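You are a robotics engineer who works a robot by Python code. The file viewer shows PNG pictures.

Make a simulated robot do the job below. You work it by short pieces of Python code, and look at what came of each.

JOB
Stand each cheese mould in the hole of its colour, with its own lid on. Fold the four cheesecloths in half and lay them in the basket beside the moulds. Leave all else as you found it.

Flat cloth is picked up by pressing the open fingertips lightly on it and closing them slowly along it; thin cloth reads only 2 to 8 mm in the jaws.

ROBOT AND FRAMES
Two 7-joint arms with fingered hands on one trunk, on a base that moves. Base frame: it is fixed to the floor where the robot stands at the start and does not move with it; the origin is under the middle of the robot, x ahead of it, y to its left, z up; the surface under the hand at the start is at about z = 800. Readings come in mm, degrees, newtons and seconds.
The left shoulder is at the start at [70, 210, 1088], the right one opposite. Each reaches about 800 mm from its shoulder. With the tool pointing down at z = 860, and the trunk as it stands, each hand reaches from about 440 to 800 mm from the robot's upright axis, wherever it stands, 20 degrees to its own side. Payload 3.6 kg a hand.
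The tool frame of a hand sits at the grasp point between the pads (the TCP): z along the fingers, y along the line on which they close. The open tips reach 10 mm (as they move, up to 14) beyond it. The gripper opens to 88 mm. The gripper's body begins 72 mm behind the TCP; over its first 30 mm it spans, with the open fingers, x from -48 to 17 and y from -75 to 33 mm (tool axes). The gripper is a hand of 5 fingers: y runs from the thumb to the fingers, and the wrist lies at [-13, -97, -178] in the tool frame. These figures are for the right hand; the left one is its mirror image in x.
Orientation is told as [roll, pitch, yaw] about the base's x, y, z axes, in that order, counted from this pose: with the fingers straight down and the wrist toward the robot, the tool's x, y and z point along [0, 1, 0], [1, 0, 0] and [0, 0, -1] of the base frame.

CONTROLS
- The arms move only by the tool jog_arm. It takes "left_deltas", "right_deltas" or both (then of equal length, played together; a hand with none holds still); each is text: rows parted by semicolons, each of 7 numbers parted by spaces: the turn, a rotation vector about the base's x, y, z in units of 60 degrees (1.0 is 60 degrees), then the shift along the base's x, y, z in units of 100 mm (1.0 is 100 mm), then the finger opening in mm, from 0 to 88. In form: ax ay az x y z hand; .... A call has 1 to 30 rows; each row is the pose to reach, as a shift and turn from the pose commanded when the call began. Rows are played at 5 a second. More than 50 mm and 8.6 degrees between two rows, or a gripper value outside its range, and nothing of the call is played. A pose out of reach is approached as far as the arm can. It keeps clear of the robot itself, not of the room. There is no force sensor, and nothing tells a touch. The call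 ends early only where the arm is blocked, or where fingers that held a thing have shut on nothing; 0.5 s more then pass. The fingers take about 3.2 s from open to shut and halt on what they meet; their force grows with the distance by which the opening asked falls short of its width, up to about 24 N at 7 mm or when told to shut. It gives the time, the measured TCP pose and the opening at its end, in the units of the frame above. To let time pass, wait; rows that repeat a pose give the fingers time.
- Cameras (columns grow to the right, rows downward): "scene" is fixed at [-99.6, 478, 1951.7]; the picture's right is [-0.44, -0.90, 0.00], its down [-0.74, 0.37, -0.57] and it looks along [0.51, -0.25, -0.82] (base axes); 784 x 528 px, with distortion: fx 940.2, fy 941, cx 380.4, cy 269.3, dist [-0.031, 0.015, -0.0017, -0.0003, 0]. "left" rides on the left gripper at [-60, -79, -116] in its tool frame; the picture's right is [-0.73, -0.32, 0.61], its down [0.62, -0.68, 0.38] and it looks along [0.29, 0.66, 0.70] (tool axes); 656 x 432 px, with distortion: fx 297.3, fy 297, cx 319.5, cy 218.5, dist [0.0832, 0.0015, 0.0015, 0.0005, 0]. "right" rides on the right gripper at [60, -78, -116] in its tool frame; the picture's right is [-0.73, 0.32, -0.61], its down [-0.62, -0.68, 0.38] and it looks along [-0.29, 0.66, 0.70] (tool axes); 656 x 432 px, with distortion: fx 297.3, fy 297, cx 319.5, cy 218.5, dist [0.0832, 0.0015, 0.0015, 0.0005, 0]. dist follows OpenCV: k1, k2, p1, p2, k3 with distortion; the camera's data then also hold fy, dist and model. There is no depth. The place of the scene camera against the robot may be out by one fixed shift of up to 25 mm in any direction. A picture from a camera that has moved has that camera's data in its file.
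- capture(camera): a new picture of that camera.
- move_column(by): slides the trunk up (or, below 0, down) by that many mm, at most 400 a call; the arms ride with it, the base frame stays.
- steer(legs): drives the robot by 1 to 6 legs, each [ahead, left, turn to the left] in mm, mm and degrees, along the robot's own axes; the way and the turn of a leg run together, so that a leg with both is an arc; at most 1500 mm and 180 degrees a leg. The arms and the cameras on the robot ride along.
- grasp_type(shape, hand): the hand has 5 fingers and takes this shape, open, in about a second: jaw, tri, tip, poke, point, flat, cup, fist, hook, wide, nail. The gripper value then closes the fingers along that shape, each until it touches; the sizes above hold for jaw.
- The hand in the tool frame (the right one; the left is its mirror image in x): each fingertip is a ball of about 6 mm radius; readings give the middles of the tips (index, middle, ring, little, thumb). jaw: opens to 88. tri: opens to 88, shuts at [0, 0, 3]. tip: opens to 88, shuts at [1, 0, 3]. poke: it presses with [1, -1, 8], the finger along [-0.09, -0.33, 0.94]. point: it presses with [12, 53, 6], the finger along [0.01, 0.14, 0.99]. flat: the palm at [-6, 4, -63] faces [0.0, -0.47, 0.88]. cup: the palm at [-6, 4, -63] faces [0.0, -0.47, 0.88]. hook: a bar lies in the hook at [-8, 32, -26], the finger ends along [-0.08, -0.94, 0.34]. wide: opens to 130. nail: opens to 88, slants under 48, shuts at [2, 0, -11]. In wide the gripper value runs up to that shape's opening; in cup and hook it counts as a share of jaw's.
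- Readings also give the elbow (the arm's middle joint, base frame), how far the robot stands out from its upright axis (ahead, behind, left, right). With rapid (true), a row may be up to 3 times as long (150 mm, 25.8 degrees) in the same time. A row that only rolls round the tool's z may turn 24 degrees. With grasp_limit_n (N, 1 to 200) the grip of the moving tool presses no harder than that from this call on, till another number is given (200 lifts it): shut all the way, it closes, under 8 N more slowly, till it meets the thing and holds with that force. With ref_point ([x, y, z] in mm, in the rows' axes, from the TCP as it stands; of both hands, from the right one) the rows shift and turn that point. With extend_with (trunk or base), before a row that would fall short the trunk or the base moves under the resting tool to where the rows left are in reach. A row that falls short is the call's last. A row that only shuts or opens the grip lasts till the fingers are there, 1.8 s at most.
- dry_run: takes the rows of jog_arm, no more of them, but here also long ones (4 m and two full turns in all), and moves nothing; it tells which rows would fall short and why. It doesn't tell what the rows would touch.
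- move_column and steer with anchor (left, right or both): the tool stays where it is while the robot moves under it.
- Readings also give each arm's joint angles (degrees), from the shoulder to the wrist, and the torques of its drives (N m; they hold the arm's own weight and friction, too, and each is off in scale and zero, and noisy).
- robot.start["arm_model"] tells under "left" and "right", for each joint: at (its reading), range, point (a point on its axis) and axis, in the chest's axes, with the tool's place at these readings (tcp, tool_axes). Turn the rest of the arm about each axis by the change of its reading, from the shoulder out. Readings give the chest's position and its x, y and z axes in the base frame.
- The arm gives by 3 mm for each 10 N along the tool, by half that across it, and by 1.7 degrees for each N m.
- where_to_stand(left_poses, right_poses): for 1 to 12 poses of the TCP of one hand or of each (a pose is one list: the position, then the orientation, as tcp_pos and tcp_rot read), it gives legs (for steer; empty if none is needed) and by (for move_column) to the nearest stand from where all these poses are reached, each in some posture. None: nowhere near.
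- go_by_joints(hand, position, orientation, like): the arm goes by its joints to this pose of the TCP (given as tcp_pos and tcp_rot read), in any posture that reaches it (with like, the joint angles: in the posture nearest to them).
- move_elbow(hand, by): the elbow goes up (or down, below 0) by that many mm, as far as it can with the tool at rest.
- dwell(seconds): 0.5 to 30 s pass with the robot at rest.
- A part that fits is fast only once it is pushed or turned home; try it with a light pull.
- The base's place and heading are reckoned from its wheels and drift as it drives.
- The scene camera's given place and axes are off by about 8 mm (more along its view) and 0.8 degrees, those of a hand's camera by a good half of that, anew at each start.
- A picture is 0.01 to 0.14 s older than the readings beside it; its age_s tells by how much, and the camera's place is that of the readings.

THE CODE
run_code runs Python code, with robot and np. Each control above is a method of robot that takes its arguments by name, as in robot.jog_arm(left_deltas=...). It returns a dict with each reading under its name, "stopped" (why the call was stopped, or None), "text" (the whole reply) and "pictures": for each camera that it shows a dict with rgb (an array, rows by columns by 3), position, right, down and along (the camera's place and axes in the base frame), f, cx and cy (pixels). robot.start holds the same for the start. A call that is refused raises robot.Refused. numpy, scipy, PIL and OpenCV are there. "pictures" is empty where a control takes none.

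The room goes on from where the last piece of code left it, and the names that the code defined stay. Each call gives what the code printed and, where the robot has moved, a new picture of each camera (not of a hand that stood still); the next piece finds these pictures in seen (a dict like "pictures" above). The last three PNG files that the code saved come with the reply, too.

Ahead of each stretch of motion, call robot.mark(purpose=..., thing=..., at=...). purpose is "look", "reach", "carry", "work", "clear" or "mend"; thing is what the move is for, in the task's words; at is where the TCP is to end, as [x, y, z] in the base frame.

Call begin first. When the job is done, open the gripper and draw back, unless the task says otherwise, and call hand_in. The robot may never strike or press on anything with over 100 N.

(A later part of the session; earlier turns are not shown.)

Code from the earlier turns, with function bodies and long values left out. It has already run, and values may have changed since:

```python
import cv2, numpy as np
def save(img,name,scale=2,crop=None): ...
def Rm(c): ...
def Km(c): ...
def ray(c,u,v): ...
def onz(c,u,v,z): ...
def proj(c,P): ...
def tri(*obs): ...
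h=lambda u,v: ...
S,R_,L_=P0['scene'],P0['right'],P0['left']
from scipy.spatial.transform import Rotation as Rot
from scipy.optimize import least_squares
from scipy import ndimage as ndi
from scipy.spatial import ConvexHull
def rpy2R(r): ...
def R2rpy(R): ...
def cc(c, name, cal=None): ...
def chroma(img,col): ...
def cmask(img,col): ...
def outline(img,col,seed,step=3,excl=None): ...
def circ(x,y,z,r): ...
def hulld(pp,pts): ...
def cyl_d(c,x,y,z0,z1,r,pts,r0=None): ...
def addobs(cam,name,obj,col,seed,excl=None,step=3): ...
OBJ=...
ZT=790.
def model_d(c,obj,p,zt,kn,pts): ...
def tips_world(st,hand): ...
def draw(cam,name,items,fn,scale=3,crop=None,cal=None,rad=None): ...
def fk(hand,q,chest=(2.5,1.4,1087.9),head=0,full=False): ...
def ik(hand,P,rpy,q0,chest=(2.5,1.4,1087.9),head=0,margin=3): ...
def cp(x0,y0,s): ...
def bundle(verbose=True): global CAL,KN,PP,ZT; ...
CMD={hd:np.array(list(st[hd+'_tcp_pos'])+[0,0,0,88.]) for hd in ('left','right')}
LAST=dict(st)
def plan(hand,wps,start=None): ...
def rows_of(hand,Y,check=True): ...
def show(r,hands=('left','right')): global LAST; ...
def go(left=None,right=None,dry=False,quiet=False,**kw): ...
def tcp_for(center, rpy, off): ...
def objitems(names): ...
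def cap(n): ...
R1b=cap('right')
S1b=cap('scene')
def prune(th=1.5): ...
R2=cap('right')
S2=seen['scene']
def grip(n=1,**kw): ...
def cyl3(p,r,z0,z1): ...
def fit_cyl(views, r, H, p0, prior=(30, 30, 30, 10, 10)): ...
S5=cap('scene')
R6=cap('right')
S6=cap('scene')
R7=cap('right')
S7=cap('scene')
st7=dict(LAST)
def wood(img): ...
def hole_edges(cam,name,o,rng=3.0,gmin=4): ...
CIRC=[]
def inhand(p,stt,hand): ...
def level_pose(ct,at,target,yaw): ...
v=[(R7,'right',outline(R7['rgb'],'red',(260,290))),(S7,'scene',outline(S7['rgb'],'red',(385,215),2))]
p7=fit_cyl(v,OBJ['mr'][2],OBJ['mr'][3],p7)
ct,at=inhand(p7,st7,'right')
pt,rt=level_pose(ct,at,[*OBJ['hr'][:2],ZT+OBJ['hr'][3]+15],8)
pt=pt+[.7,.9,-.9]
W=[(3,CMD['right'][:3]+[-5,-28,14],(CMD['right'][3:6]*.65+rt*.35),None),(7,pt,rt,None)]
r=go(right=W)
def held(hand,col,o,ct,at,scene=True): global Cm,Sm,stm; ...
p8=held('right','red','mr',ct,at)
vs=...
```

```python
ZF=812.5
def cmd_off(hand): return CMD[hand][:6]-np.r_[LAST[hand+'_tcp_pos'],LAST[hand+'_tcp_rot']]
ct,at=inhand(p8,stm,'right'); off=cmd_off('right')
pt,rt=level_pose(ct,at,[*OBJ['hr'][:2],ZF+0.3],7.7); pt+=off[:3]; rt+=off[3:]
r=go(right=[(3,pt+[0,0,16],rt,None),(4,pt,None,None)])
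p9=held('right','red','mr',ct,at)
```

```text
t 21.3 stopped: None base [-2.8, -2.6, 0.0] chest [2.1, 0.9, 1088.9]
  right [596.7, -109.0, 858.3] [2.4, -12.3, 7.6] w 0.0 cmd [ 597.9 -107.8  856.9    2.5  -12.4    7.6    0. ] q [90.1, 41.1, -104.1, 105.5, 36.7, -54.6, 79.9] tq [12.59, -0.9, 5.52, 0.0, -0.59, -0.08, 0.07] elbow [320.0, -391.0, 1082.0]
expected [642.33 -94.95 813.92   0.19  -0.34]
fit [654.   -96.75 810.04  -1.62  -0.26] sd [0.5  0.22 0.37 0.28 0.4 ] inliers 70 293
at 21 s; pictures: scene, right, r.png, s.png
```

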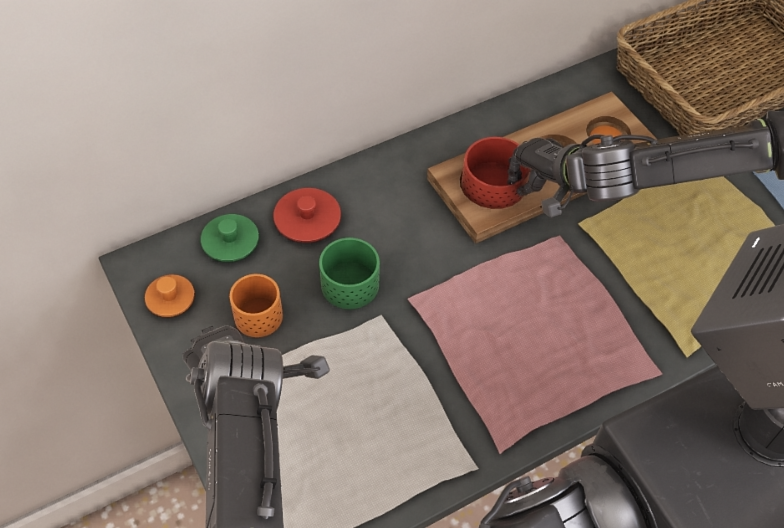

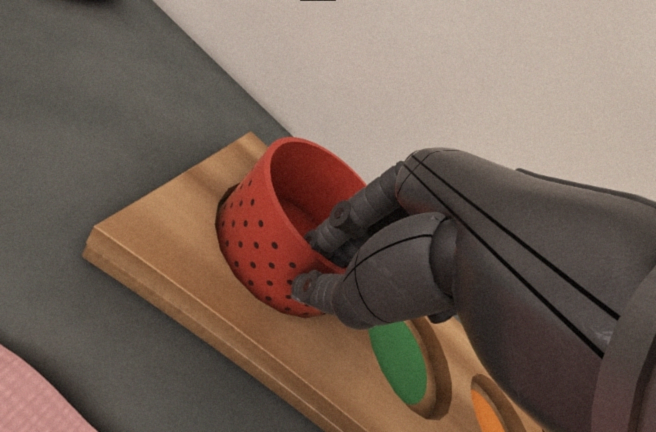

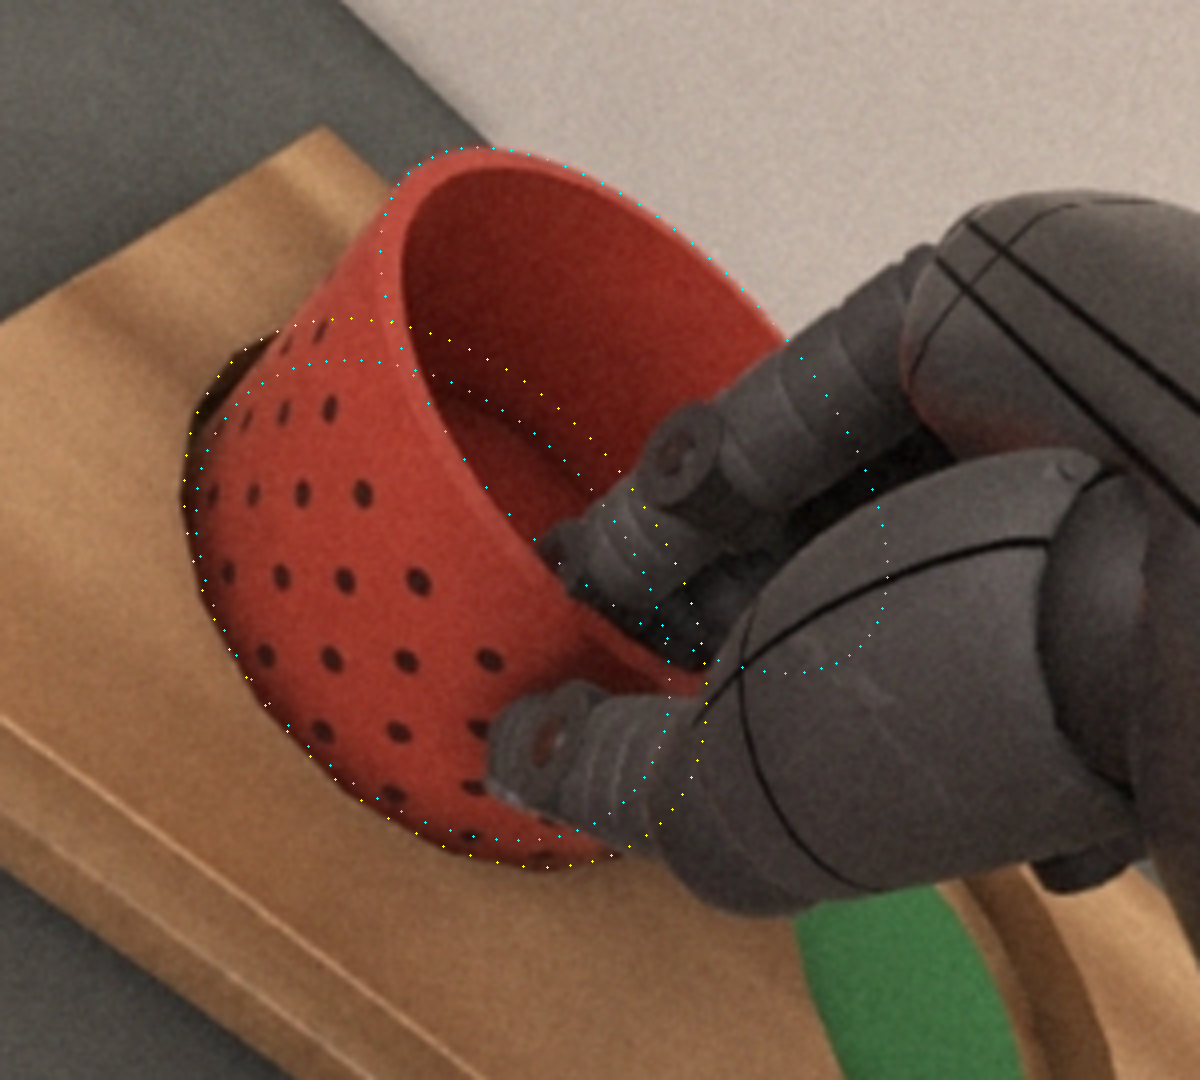

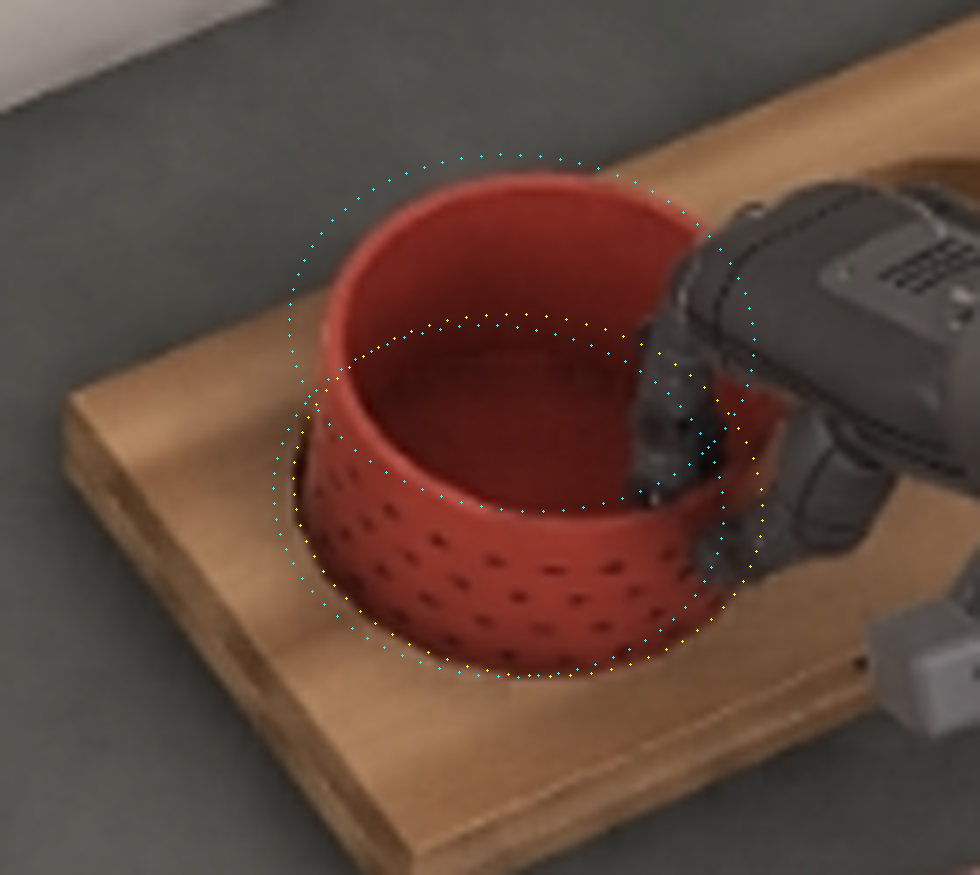

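```python
P=CMD['right'][:3].copy()
robot.mark(purpose='clear',thing='red cheese mould',at=[float(P[0]-4),float(P[1]+15),897.])
r=grip(right=24,quiet=True)
yaw=28; rg=[0,-9,yaw]
pg=np.array([OBJ['mg'][0]-40*np.cos(np.radians(yaw)),OBJ['mg'][1]-40*np.sin(np.radians(yaw)),846.])+[1,1,0]; print(pg)
robot.mark(purpose='reach',thing='green cheese mould',at=[float(v) for v in pg])
r=go(right=[(4,P+[-3,4,38],None,32),(9,pg+[0,-2,36],rg,36)])
Rg=cap('right'); Sg=cap('scene')
OBJ['mr3']=np.r_[OBJ['hr'][:2],49.9,ZF-ZT+57.4]
draw(Rg,'right',objitems(['mg','mo','lr','lg','lo'])+[(tips_world(LAST,'right'),(255,0,255))],'r.png',2,rad=6)
draw(Sg,'scene',objitems(['mg','mr3','hg','ho']),'s.png',4,(300,90,660,320))
```

```text
[547.95 159.23 846.  ]
t 26.2 stopped: None base [-2.8, -2.6, 0.0] chest [2.4, 2.0, 1087.9]
  right [546.5, 157.0, 883.0] [-0.2, -8.8, 28.0] w 35.4 cmd [547.9 157.2 882.    0.   -9.   28.   36. ] q [91.7, 2.5, -99.8, 86.0, 48.6, -58.7, 71.3] tq [15.39, -0.74, 5.25, -0.52, -0.81, 0.02, 0.03] elbow [378.0, -195.0, 1092.0]
at 26 s; pictures: scene, right, r.png, s.png
```

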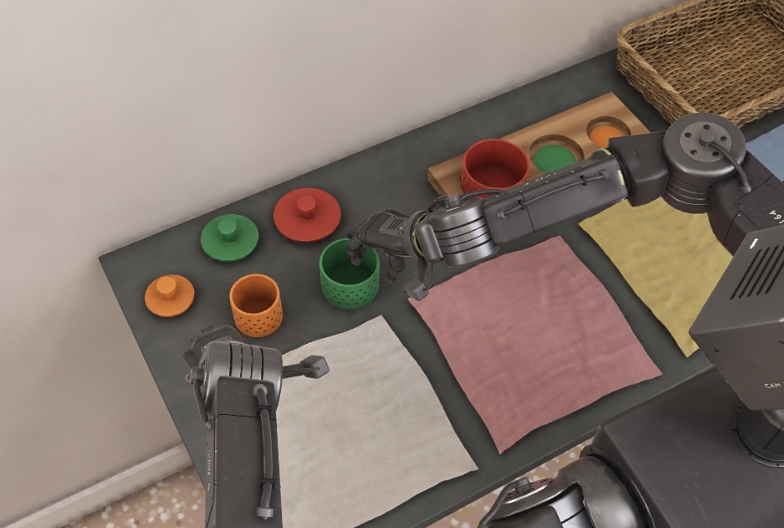

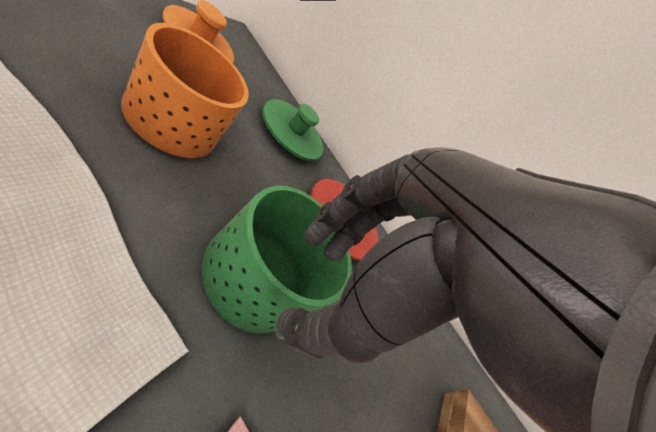

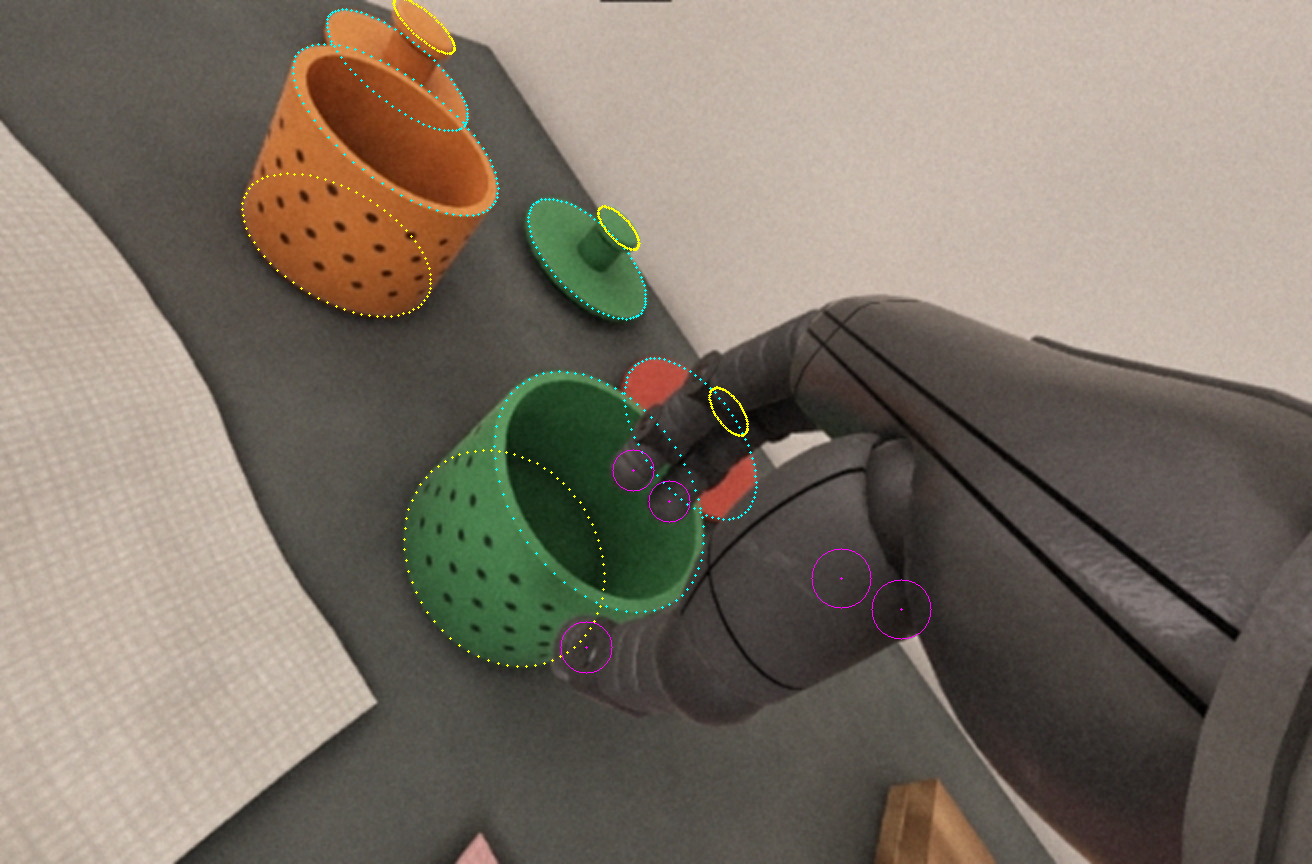

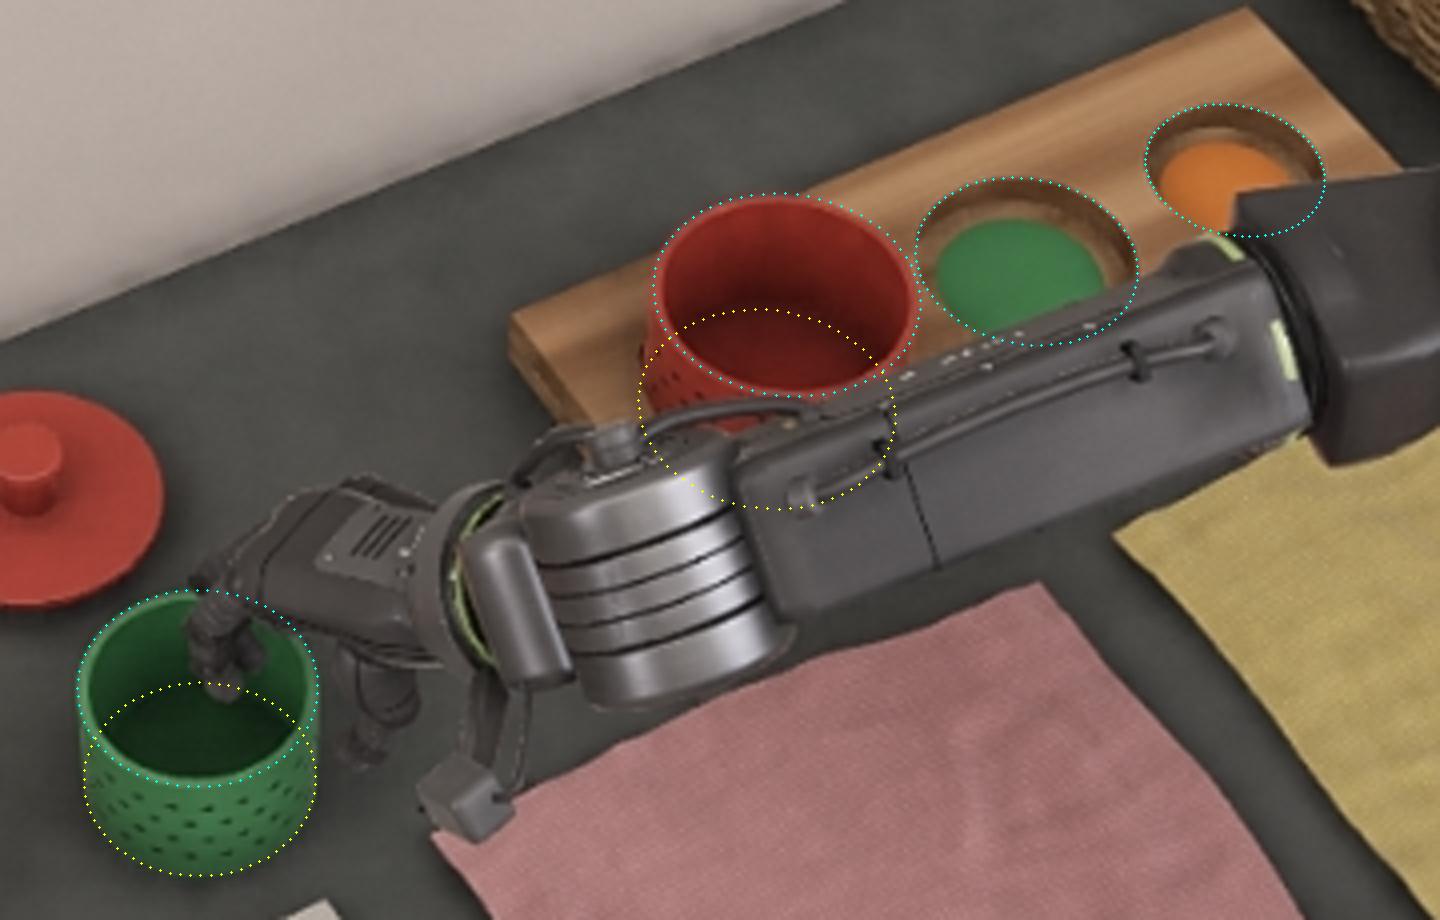

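```python
for o in ('hg','ho'): CIRC.append((Sg,'scene',o,hole_edges(Sg,'scene',o,2)))
addobs(Rg,'right','mo','orange',(170,130),lambda u,v:v<70 and u>155); addobs(Rg,'right','lg','green',(285,130)); addobs(Rg,'right','mg','green',(225,280),lambda u,v:u>275 and v>200)
prune(2); bundle(False); print(ZT,OBJ)
r=go(right=[(4,pg,None,32)],quiet=True)
r=grip(right=0,grasp_limit_n=16); print(r['right_fingertips'])
ct,at=inhand(np.r_[OBJ['mg'][:2],ZT,0,0],LAST,'right')
robot.mark(purpose='carry',thing='green cheese mould',at=[607.,-216.,857.])
r=go(right=[(5,pg+[2,-14,45],None,None)]); print(r['right_fingertips'])
pG=held('right','green','mg',ct,at)
```

```text
right mg 1 46
right mg 2 77
code6:33: RuntimeWarning: invalid value encountered in sqrt
  sd=unpack(np.sqrt(np.diag(np.linalg.pinv(s.jac.T@s.jac))))
802.3727961488438 {'mr': array([629.73,  51.01,  49.95,  57.5 ]), 'mg': array([582.22, 177.11,  41.98,  57.37]), 'mo': array([589.49, 316.62,  33.9 ,  57.6 ]), 'lr': array([721.38, 182.53,  50.92,   8.45]), 'lg': array([732.05, 303.79,  42.87,   8.23]), 'lo': array([673.04, 418.18,  34.85,   8.8 ]), 'hr': array([641.99, -95.38,  51.48,  23.46]), 'hg': array([ 646.61, -213.43,   43.59,   23.46]), 'ho': array([ 650.86, -315.26,   35.8 ,   23.46]), 'mr2': array([681.28,  77.49,  50.05,  57.16]), 'mr3': array([ 5207.62, -7270.39,  9503.34,  6968.23])}
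t 29.3 stopped: None base [-2.8, -2.6, 0.0] chest [2.6, 2.0, 1087.9]
  right [547.0, 158.6, 846.1] [-0.1, -8.9, 27.9] w 1.0 cmd [547.9 159.2 846.    0.   -9.   28.    0. ] q [87.5, 1.7, -101.6, 84.1, 43.9, -56.9, 73.0] tq [14.7, -1.36, 5.54, -0.3, -0.77, -0.08, -0.01] elbow [377.0, -191.0, 1069.0]
[[7.2, 4.8, 3.5], [-8.0, 5.1, 2.5], [-21.6, -6.4, -49.3], [-29.9, -6.9, -54.0], [-0.1, -6.2, 0.7]]
t 30.8 stopped: None base [-2.8, -2.6, 0.0] chest [2.5, 1.9, 1087.4]
  right [548.9, 144.3, 891.9] [-0.1, -8.9, 27.9] w 0.0 cmd [549.9 145.2 891.    0.   -9.   28.    0. ] q [92.7, 4.9, -99.3, 88.1, 49.7, -58.9, 70.6] tq [15.4, 0.1, 5.67, -0.85, -0.66, 0.01, -0.01] elbow [378.0, -208.0, 1098.0]
[[7.2, 4.8, 3.5], [-4.2, 4.8, 3.0], [-20.3, -5.3, -55.1], [-31.3, -4.4, -59.7], [-0.1, -6.2, 0.7]]
expected [584.12 162.81 848.17  -0.     0.  ]
fit [581.36 163.48 847.74  -0.65   1.96] sd [0.24 0.11 0.19 0.23 0.33] inliers 160 345
at 31 s; pictures: scene, right, r.png, s.png
```

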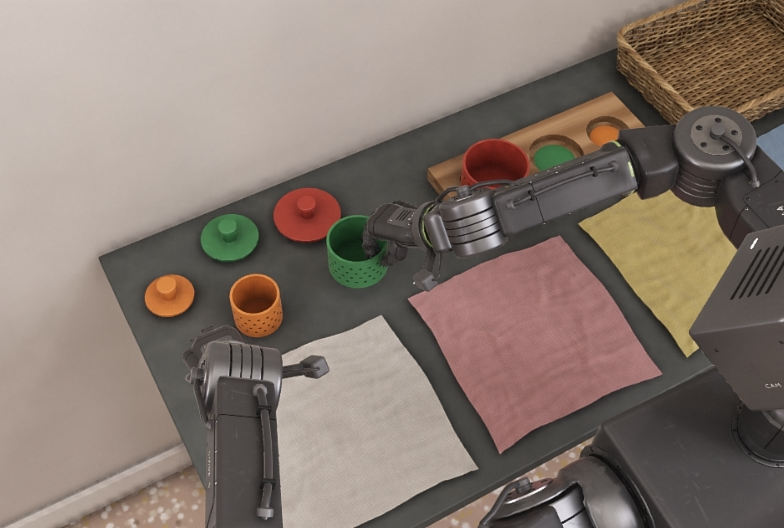

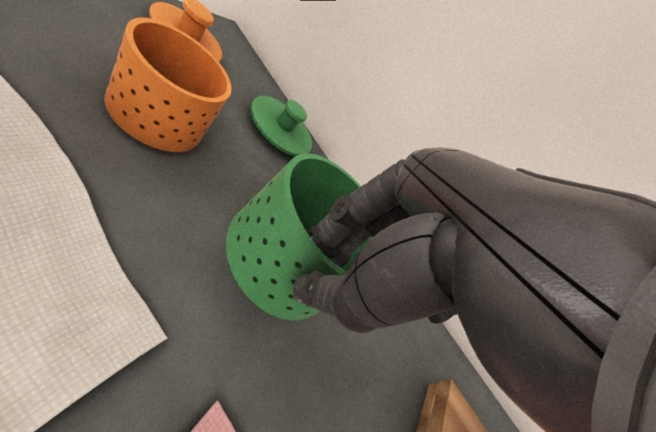

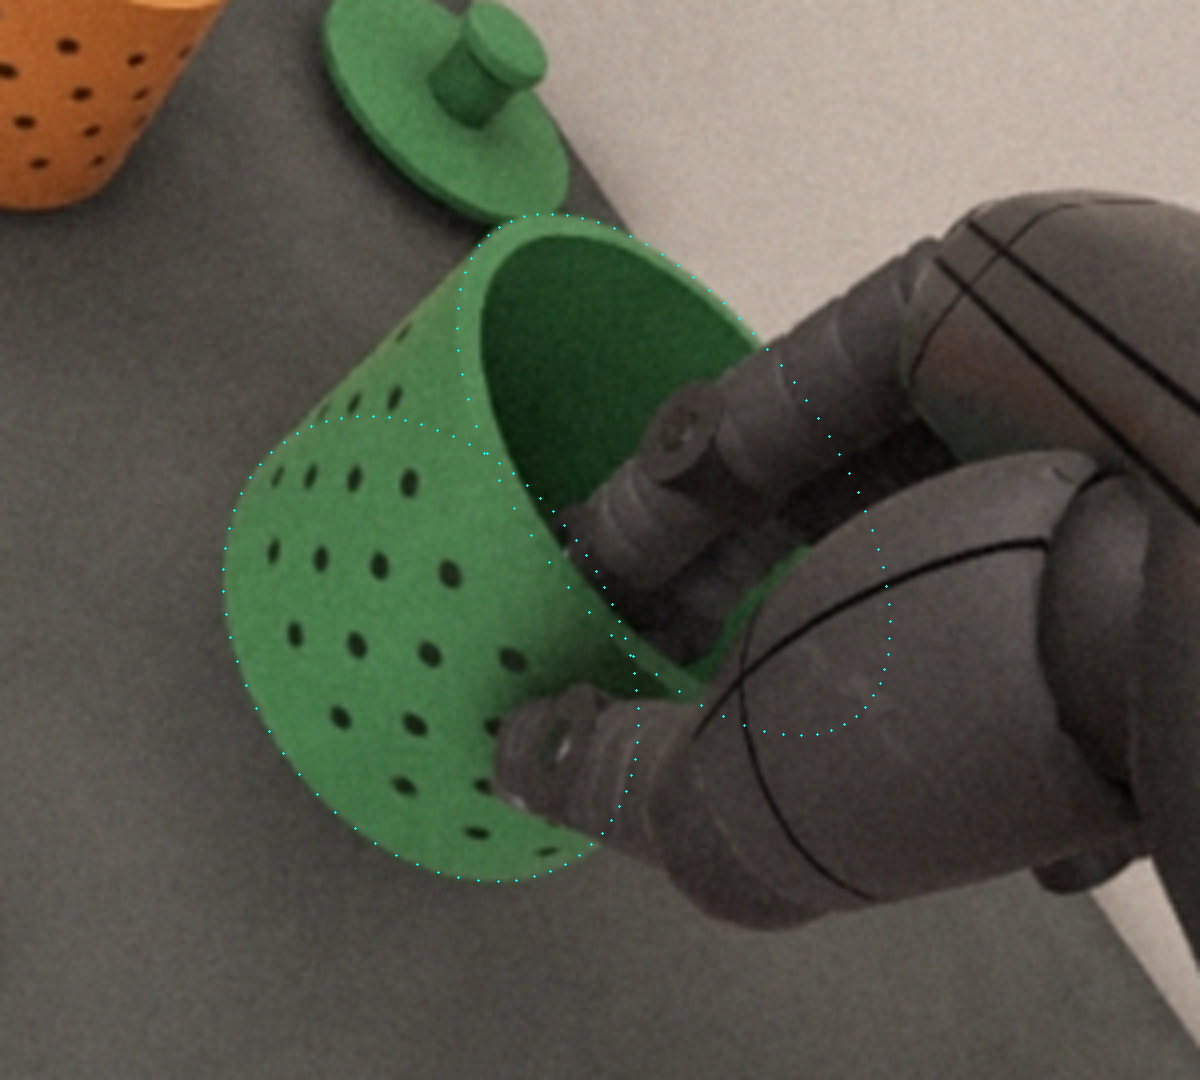

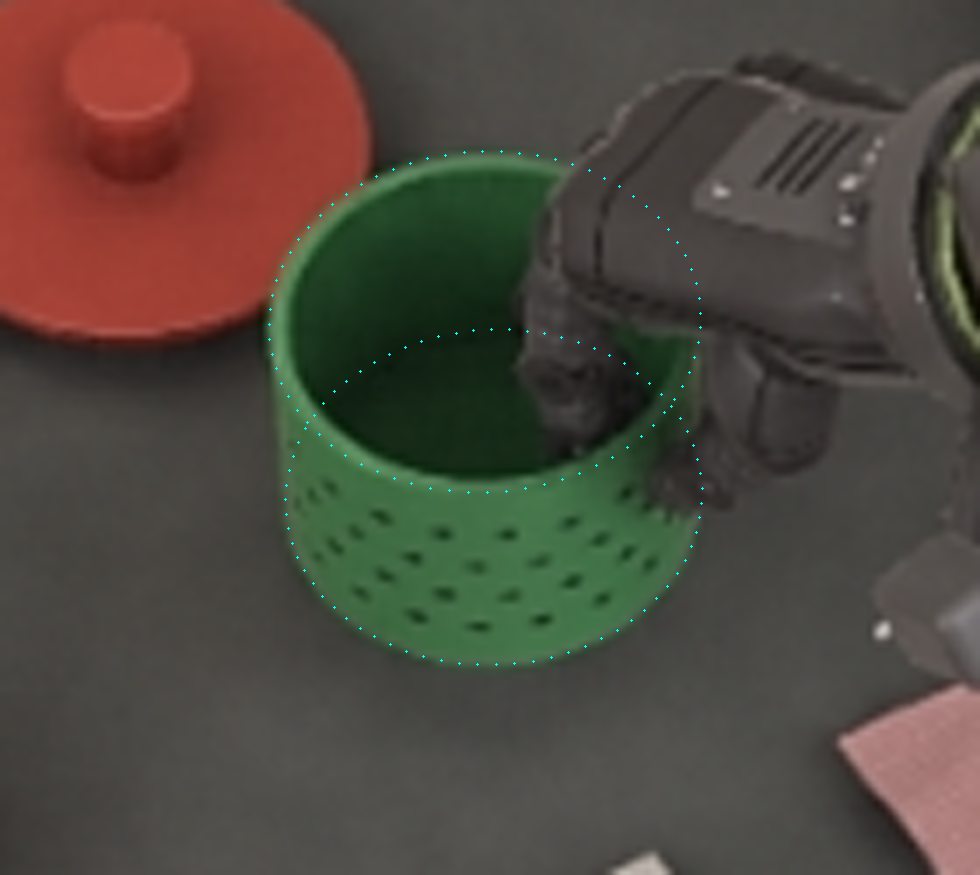

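```python
OBJ.pop('mr3',None)
ct,at=inhand(pG,stm,'right'); off=cmd_off('right')
def lp(t,yaw):
    p,r_=level_pose(ct,at,t,yaw); return p+off[:3],r_+off[3:]
ZB=ZT+OBJ['hg'][3]
A=lp([600,50,890],21); B=lp([642,-190,890],6); C=lp([*OBJ['hg'][:2],ZB+13],3)
W=[(5,*A,None),(7,*B,None),(5,*C,None)]
r=go(right=W); print(r['right_fingertips'])
pG=held('right','green','mg',ct,at); print(OBJ['hg'])
```

```text
t 34.7 stopped: None base [-2.8, -2.6, 0.0] chest [2.3, 0.5, 1088.0]
  right [607.3, -217.5, 881.2] [-0.3, -10.8, 3.1] w 0.0 cmd [ 608.6 -216.   880.7   -0.3  -11.     3.1    0. ] q [92.3, 53.8, -101.9, 104.8, 44.8, -52.8, 66.7] tq [12.25, -0.4, 6.11, 0.22, -0.75, 0.1, 0.09] elbow [274.0, -441.0, 1090.0]
[[3.7, 6.3, 2.8], [-5.7, 3.7, 2.9], [-21.5, -4.7, -55.3], [-31.3, -4.4, -59.7], [0.8, -6.8, 1.6]]
expected [ 646.27 -213.8   838.3     0.14    0.14]
fit [ 684.44 -238.24  790.25  -28.07  -37.03] sd [0.48 0.42 0.86 0.62 0.6 ] inliers 46 263
[ 646.61 -213.43   43.59   23.46]
at 35 s; pictures: scene, right, r.png, s.png
```

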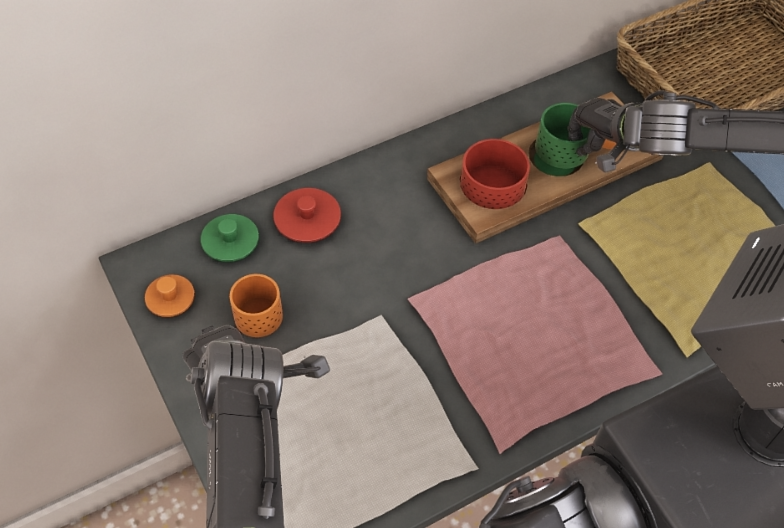

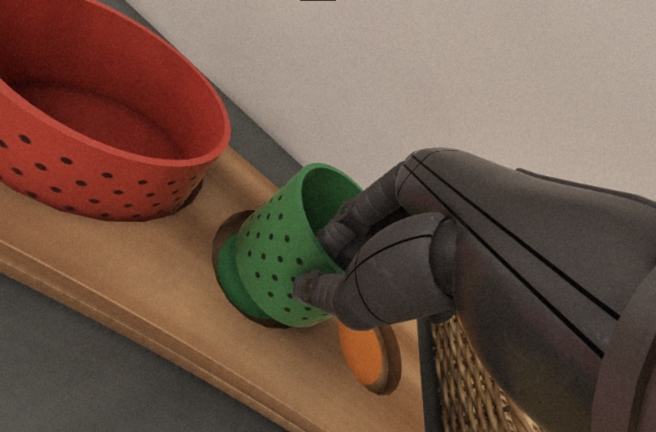

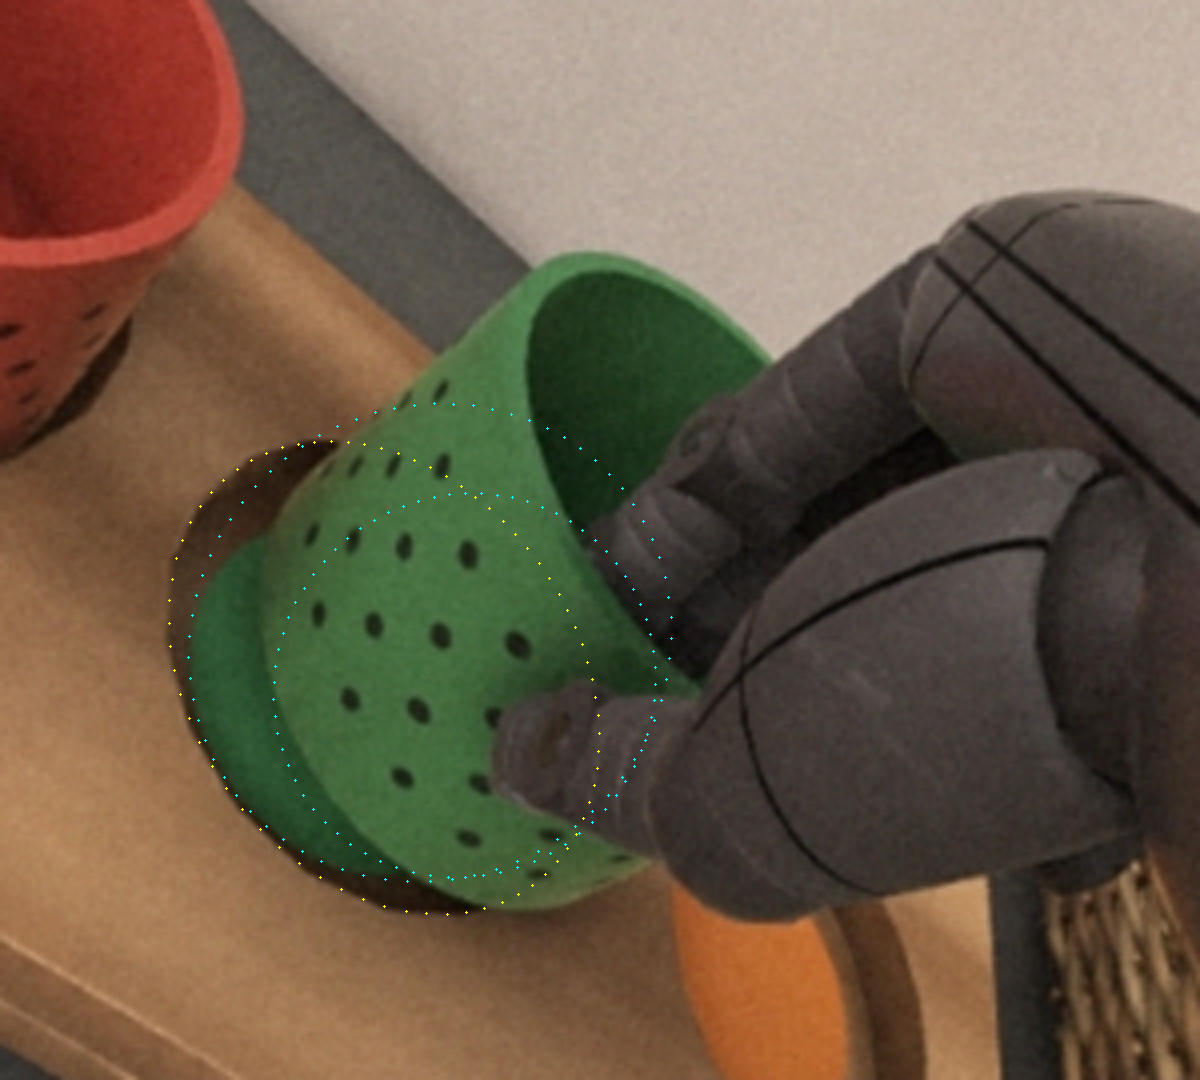

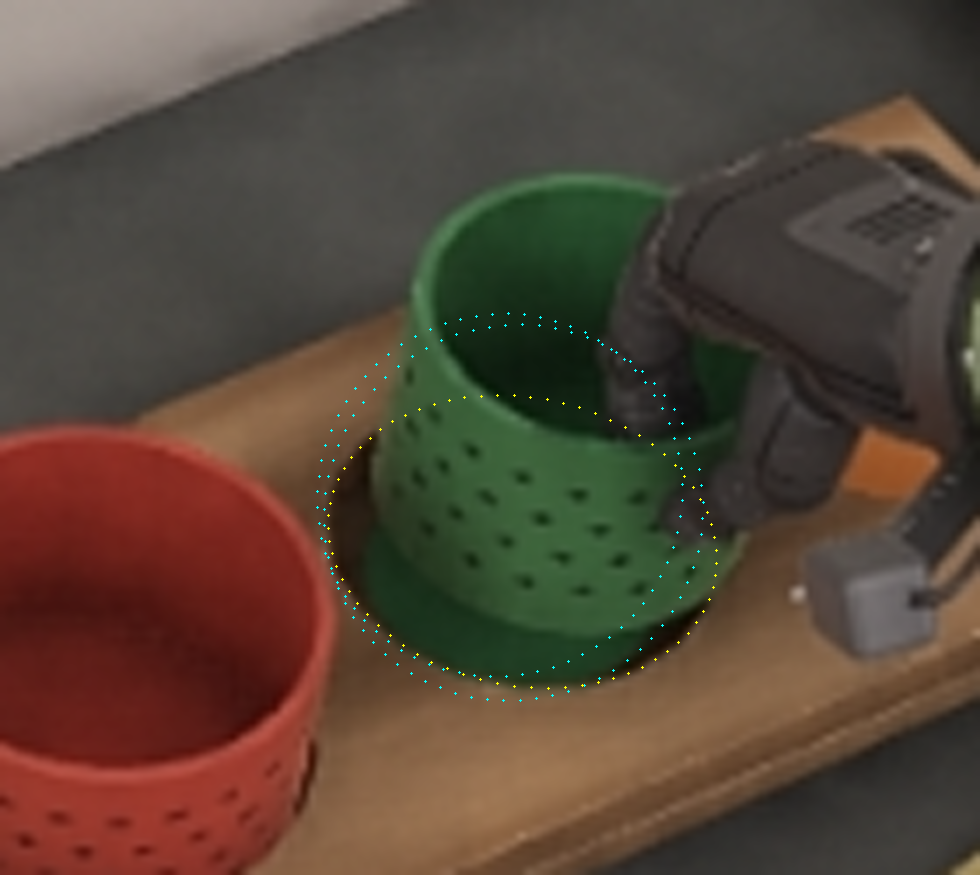

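```python
def edge_fit(views,r_,H,p0,col,rng=(5,3,2,1.5),verbose=True,rin=None):
    # follow the silhouette (and the inner rim) by the strongest colour step along the normal
    p=np.array(p0,float)
    for rg_ in rng:
        data=[]
        for cam,n in views:
            c=cc(cam,n); img=ndi.gaussian_filter(cam['rgb'].astype(float),(.6,.6,0)); m=cmask(cam['rgb'],col); Hh,W=m.shape
            q=proj(c,cyl3(p,r_,0,H)); hv=ConvexHull(q); poly=q[hv.vertices]; pts=[]
            seg=np.vstack([poly,poly[:1]]); L=np.r_[0,np.cumsum(np.linalg.norm(np.diff(seg,axis=0),axis=1))]; t=np.arange(0,L[-1],3 if n!='scene' else 2)
            Q=np.stack([np.interp(t,L,seg[:,0]),np.interp(t,L,seg[:,1])],1); T=np.roll(Q,-1,0)-np.roll(Q,1,0); T/=np.linalg.norm(T,axis=1)[:,None]; N=np.stack([T[:,1],-T[:,0]],1)
            if np.mean(np.sum(N*(Q-Q.mean(0)),1))<0: N=-N
            k=rg_ if n!='scene' else max(1.2,rg_*.6); s=np.arange(-k-1,k+1.01,.25); ch=chroma(img,col)
            for a_,n_ in zip(Q,N):
                if not(8<a_[0]<W-9 and 8<a_[1]<Hh-9): continue
                qq=a_[None]+s[:,None]*n_[None]; v=ndi.map_coordinates(ch,[qq[:,1],qq[:,0]],order=3,prefilter=False); g=-np.gradient(v)*4; i=np.argmax(g)
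                if i<4 or i>len(s)-5 or g[i]<2.5: continue
                w=np.clip(g[i-4:i+5]-0.5*g[i],0,None); e=a_+n_*np.sum(w*s[i-4:i+5])/w.sum(); pi=np.round(e-2*n_).astype(int)
                if m[pi[1],pi[0]]: pts.append(e)
            if len(pts): data.append((c,np.array(pts)))
        f=lambda x:np.concatenate([hulld(proj(c,cyl3(x,r_,0,H)),pts) for c,pts in data]+[(x-p0)/np.array([20,20,20,8,8])])
        s_=least_squares(f,p,loss='cauchy',f_scale=.5); p=s_.x
    if verbose: print('edge fit',p,'inliers',(np.abs(s_.fun)<.7).sum(),len(s_.fun))
    return p
a=cp(170,100,4); u0,w0=proj(cc(Sm,'scene'),pG[:3])[0].astype(int); b=cp(u0-70,w0-70,7)
pr=np.array([a(*p) for p in [(590,251),(545,264),(470,330),(400,398),(310,478),(272,530),(261,600),(285,715),(340,820),(430,888),(520,909),(600,885),(650,270),(750,335)]])
ps=np.array([b(*p) for p in [(412,290),(440,225),(500,185),(570,172),(650,183),(392,400),(373,480),(395,545),(470,605),(590,635),(680,610),(735,555)]])
pG=fit_cyl([(Cm,'right',pr),(Sm,'scene',ps)],42,57.4,[646,-220,838,0,0])
pG=edge_fit([(Cm,'right'),(Sm,'scene')],42,57.4,pG,'green',(2,1.5,1.5))
def showfit(p,o,hand):
    r_,H=OBJ[o][2:]; hn='h'+o[1]; it=[(cyl3(p,r_,0,H),(0,255,255)),(circ(OBJ[hn][0],OBJ[hn][1],ZT+OBJ[hn][3],OBJ[hn][2]),(255,255,0))]
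    draw(Cm,hand,it,'r.png',4,(170,100,470,370)); u,w=proj(cc(Sm,'scene'),p[:3])[0].astype(int)
    draw(Sm,'scene',it,'s.png',7,(max(0,u-70),max(0,w-70),u+70,w+55))
showfit(pG,'mg','right')
```

```text
fit [ 646.95 -221.36  837.09    0.76    0.13] sd [0.78 0.42 0.6  0.6  0.97] inliers 29 31
edge fit [ 646.14 -221.43  837.72    0.59    1.  ] inliers 69 71
at 35 s; pictures: r.png, s.png
```

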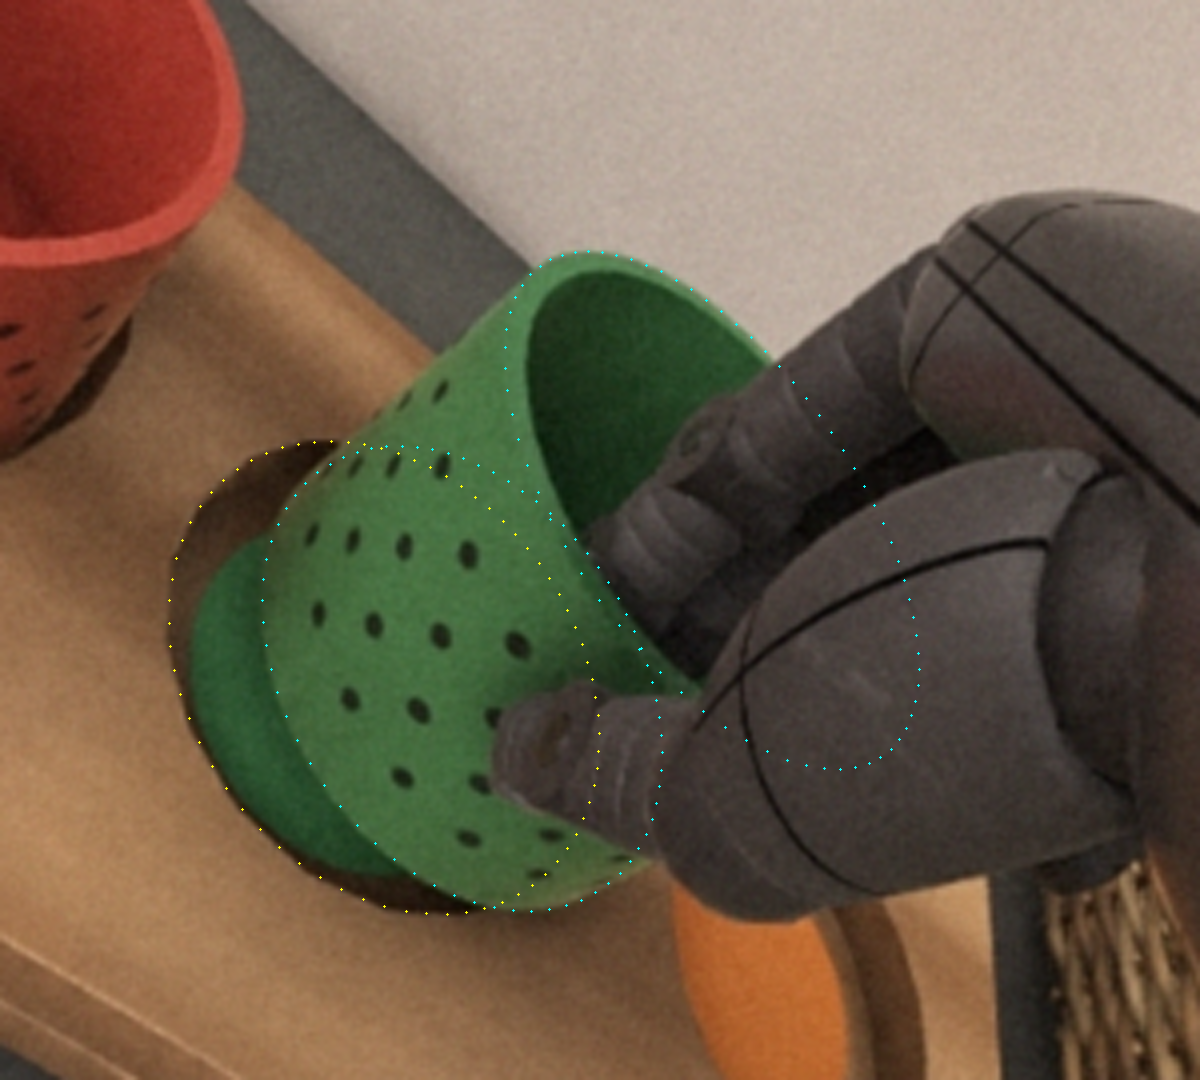

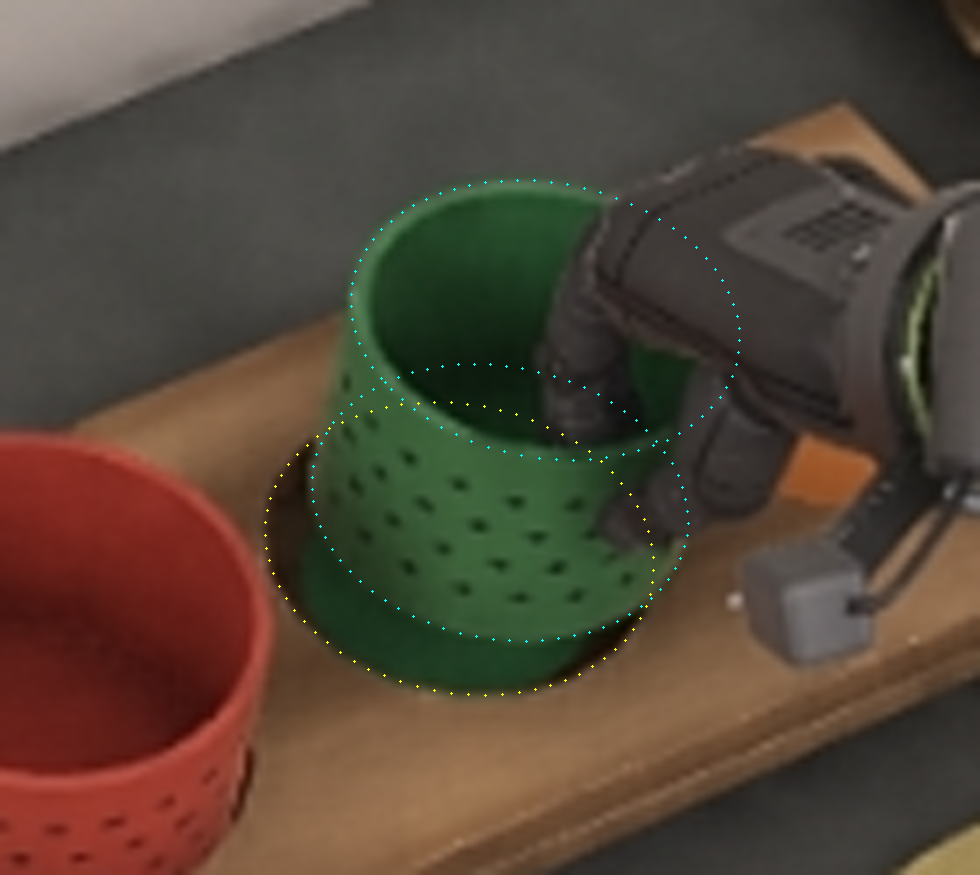

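```python
ct,at=inhand(pG,stm,'right'); off=cmd_off('right')
C=lp([*OBJ['hg'][:2],ZB+4],3)
r=go(right=[(3,*C,None)]); print(r['right_fingertips'])
def held2(hand,col,o,rng=(5,3,2,1.5)):
    global Cm,Sm,stm
    Cm=cap(hand); Sm=cap('scene'); stm=dict(LAST); R=rpy2R(stm[hand+'_tcp_rot']); c0=np.array(stm[hand+'_tcp_pos'])+R@ct; a=R@at
    p0=np.r_[c0,np.degrees(-a[1]),np.degrees(a[0])]; print('expected',p0)
    p=edge_fit([(Cm,hand),(Sm,'scene')],*OBJ[o][2:],p0,col,rng); showfit(p,o,hand); return p
pG=held2('right','green','mg',(3,2,1.5)); print(OBJ['hg'])
```

```text
t 35.6 stopped: None base [-2.8, -2.6, 0.0] chest [2.3, 0.5, 1088.8]
  right [607.2, -209.4, 873.0] [-1.1, -11.9, 3.3] w 0.3 cmd [ 608.3 -207.5  872.1   -1.   -12.     3.1    0. ] q [92.0, 52.5, -103.6, 105.4, 40.7, -53.0, 70.5] tq [12.79, -1.35, 5.65, -0.44, -0.83, -0.05, 0.1] elbow [279.0, -436.0, 1089.0]
[[3.7, 6.3, 2.8], [-8.1, 3.7, 3.1], [-21.5, -4.7, -55.3], [-31.3, -4.4, -59.7], [0.2, -6.4, 2.0]]
expected [ 646.9  -213.84  830.36   -0.14   -0.14]
edge fit [ 645.55 -214.73  831.19   -0.27    0.72] inliers 69 75
[ 646.61 -213.43   43.59   23.46]
at 36 s; pictures: scene, right, r.png, s.png
```

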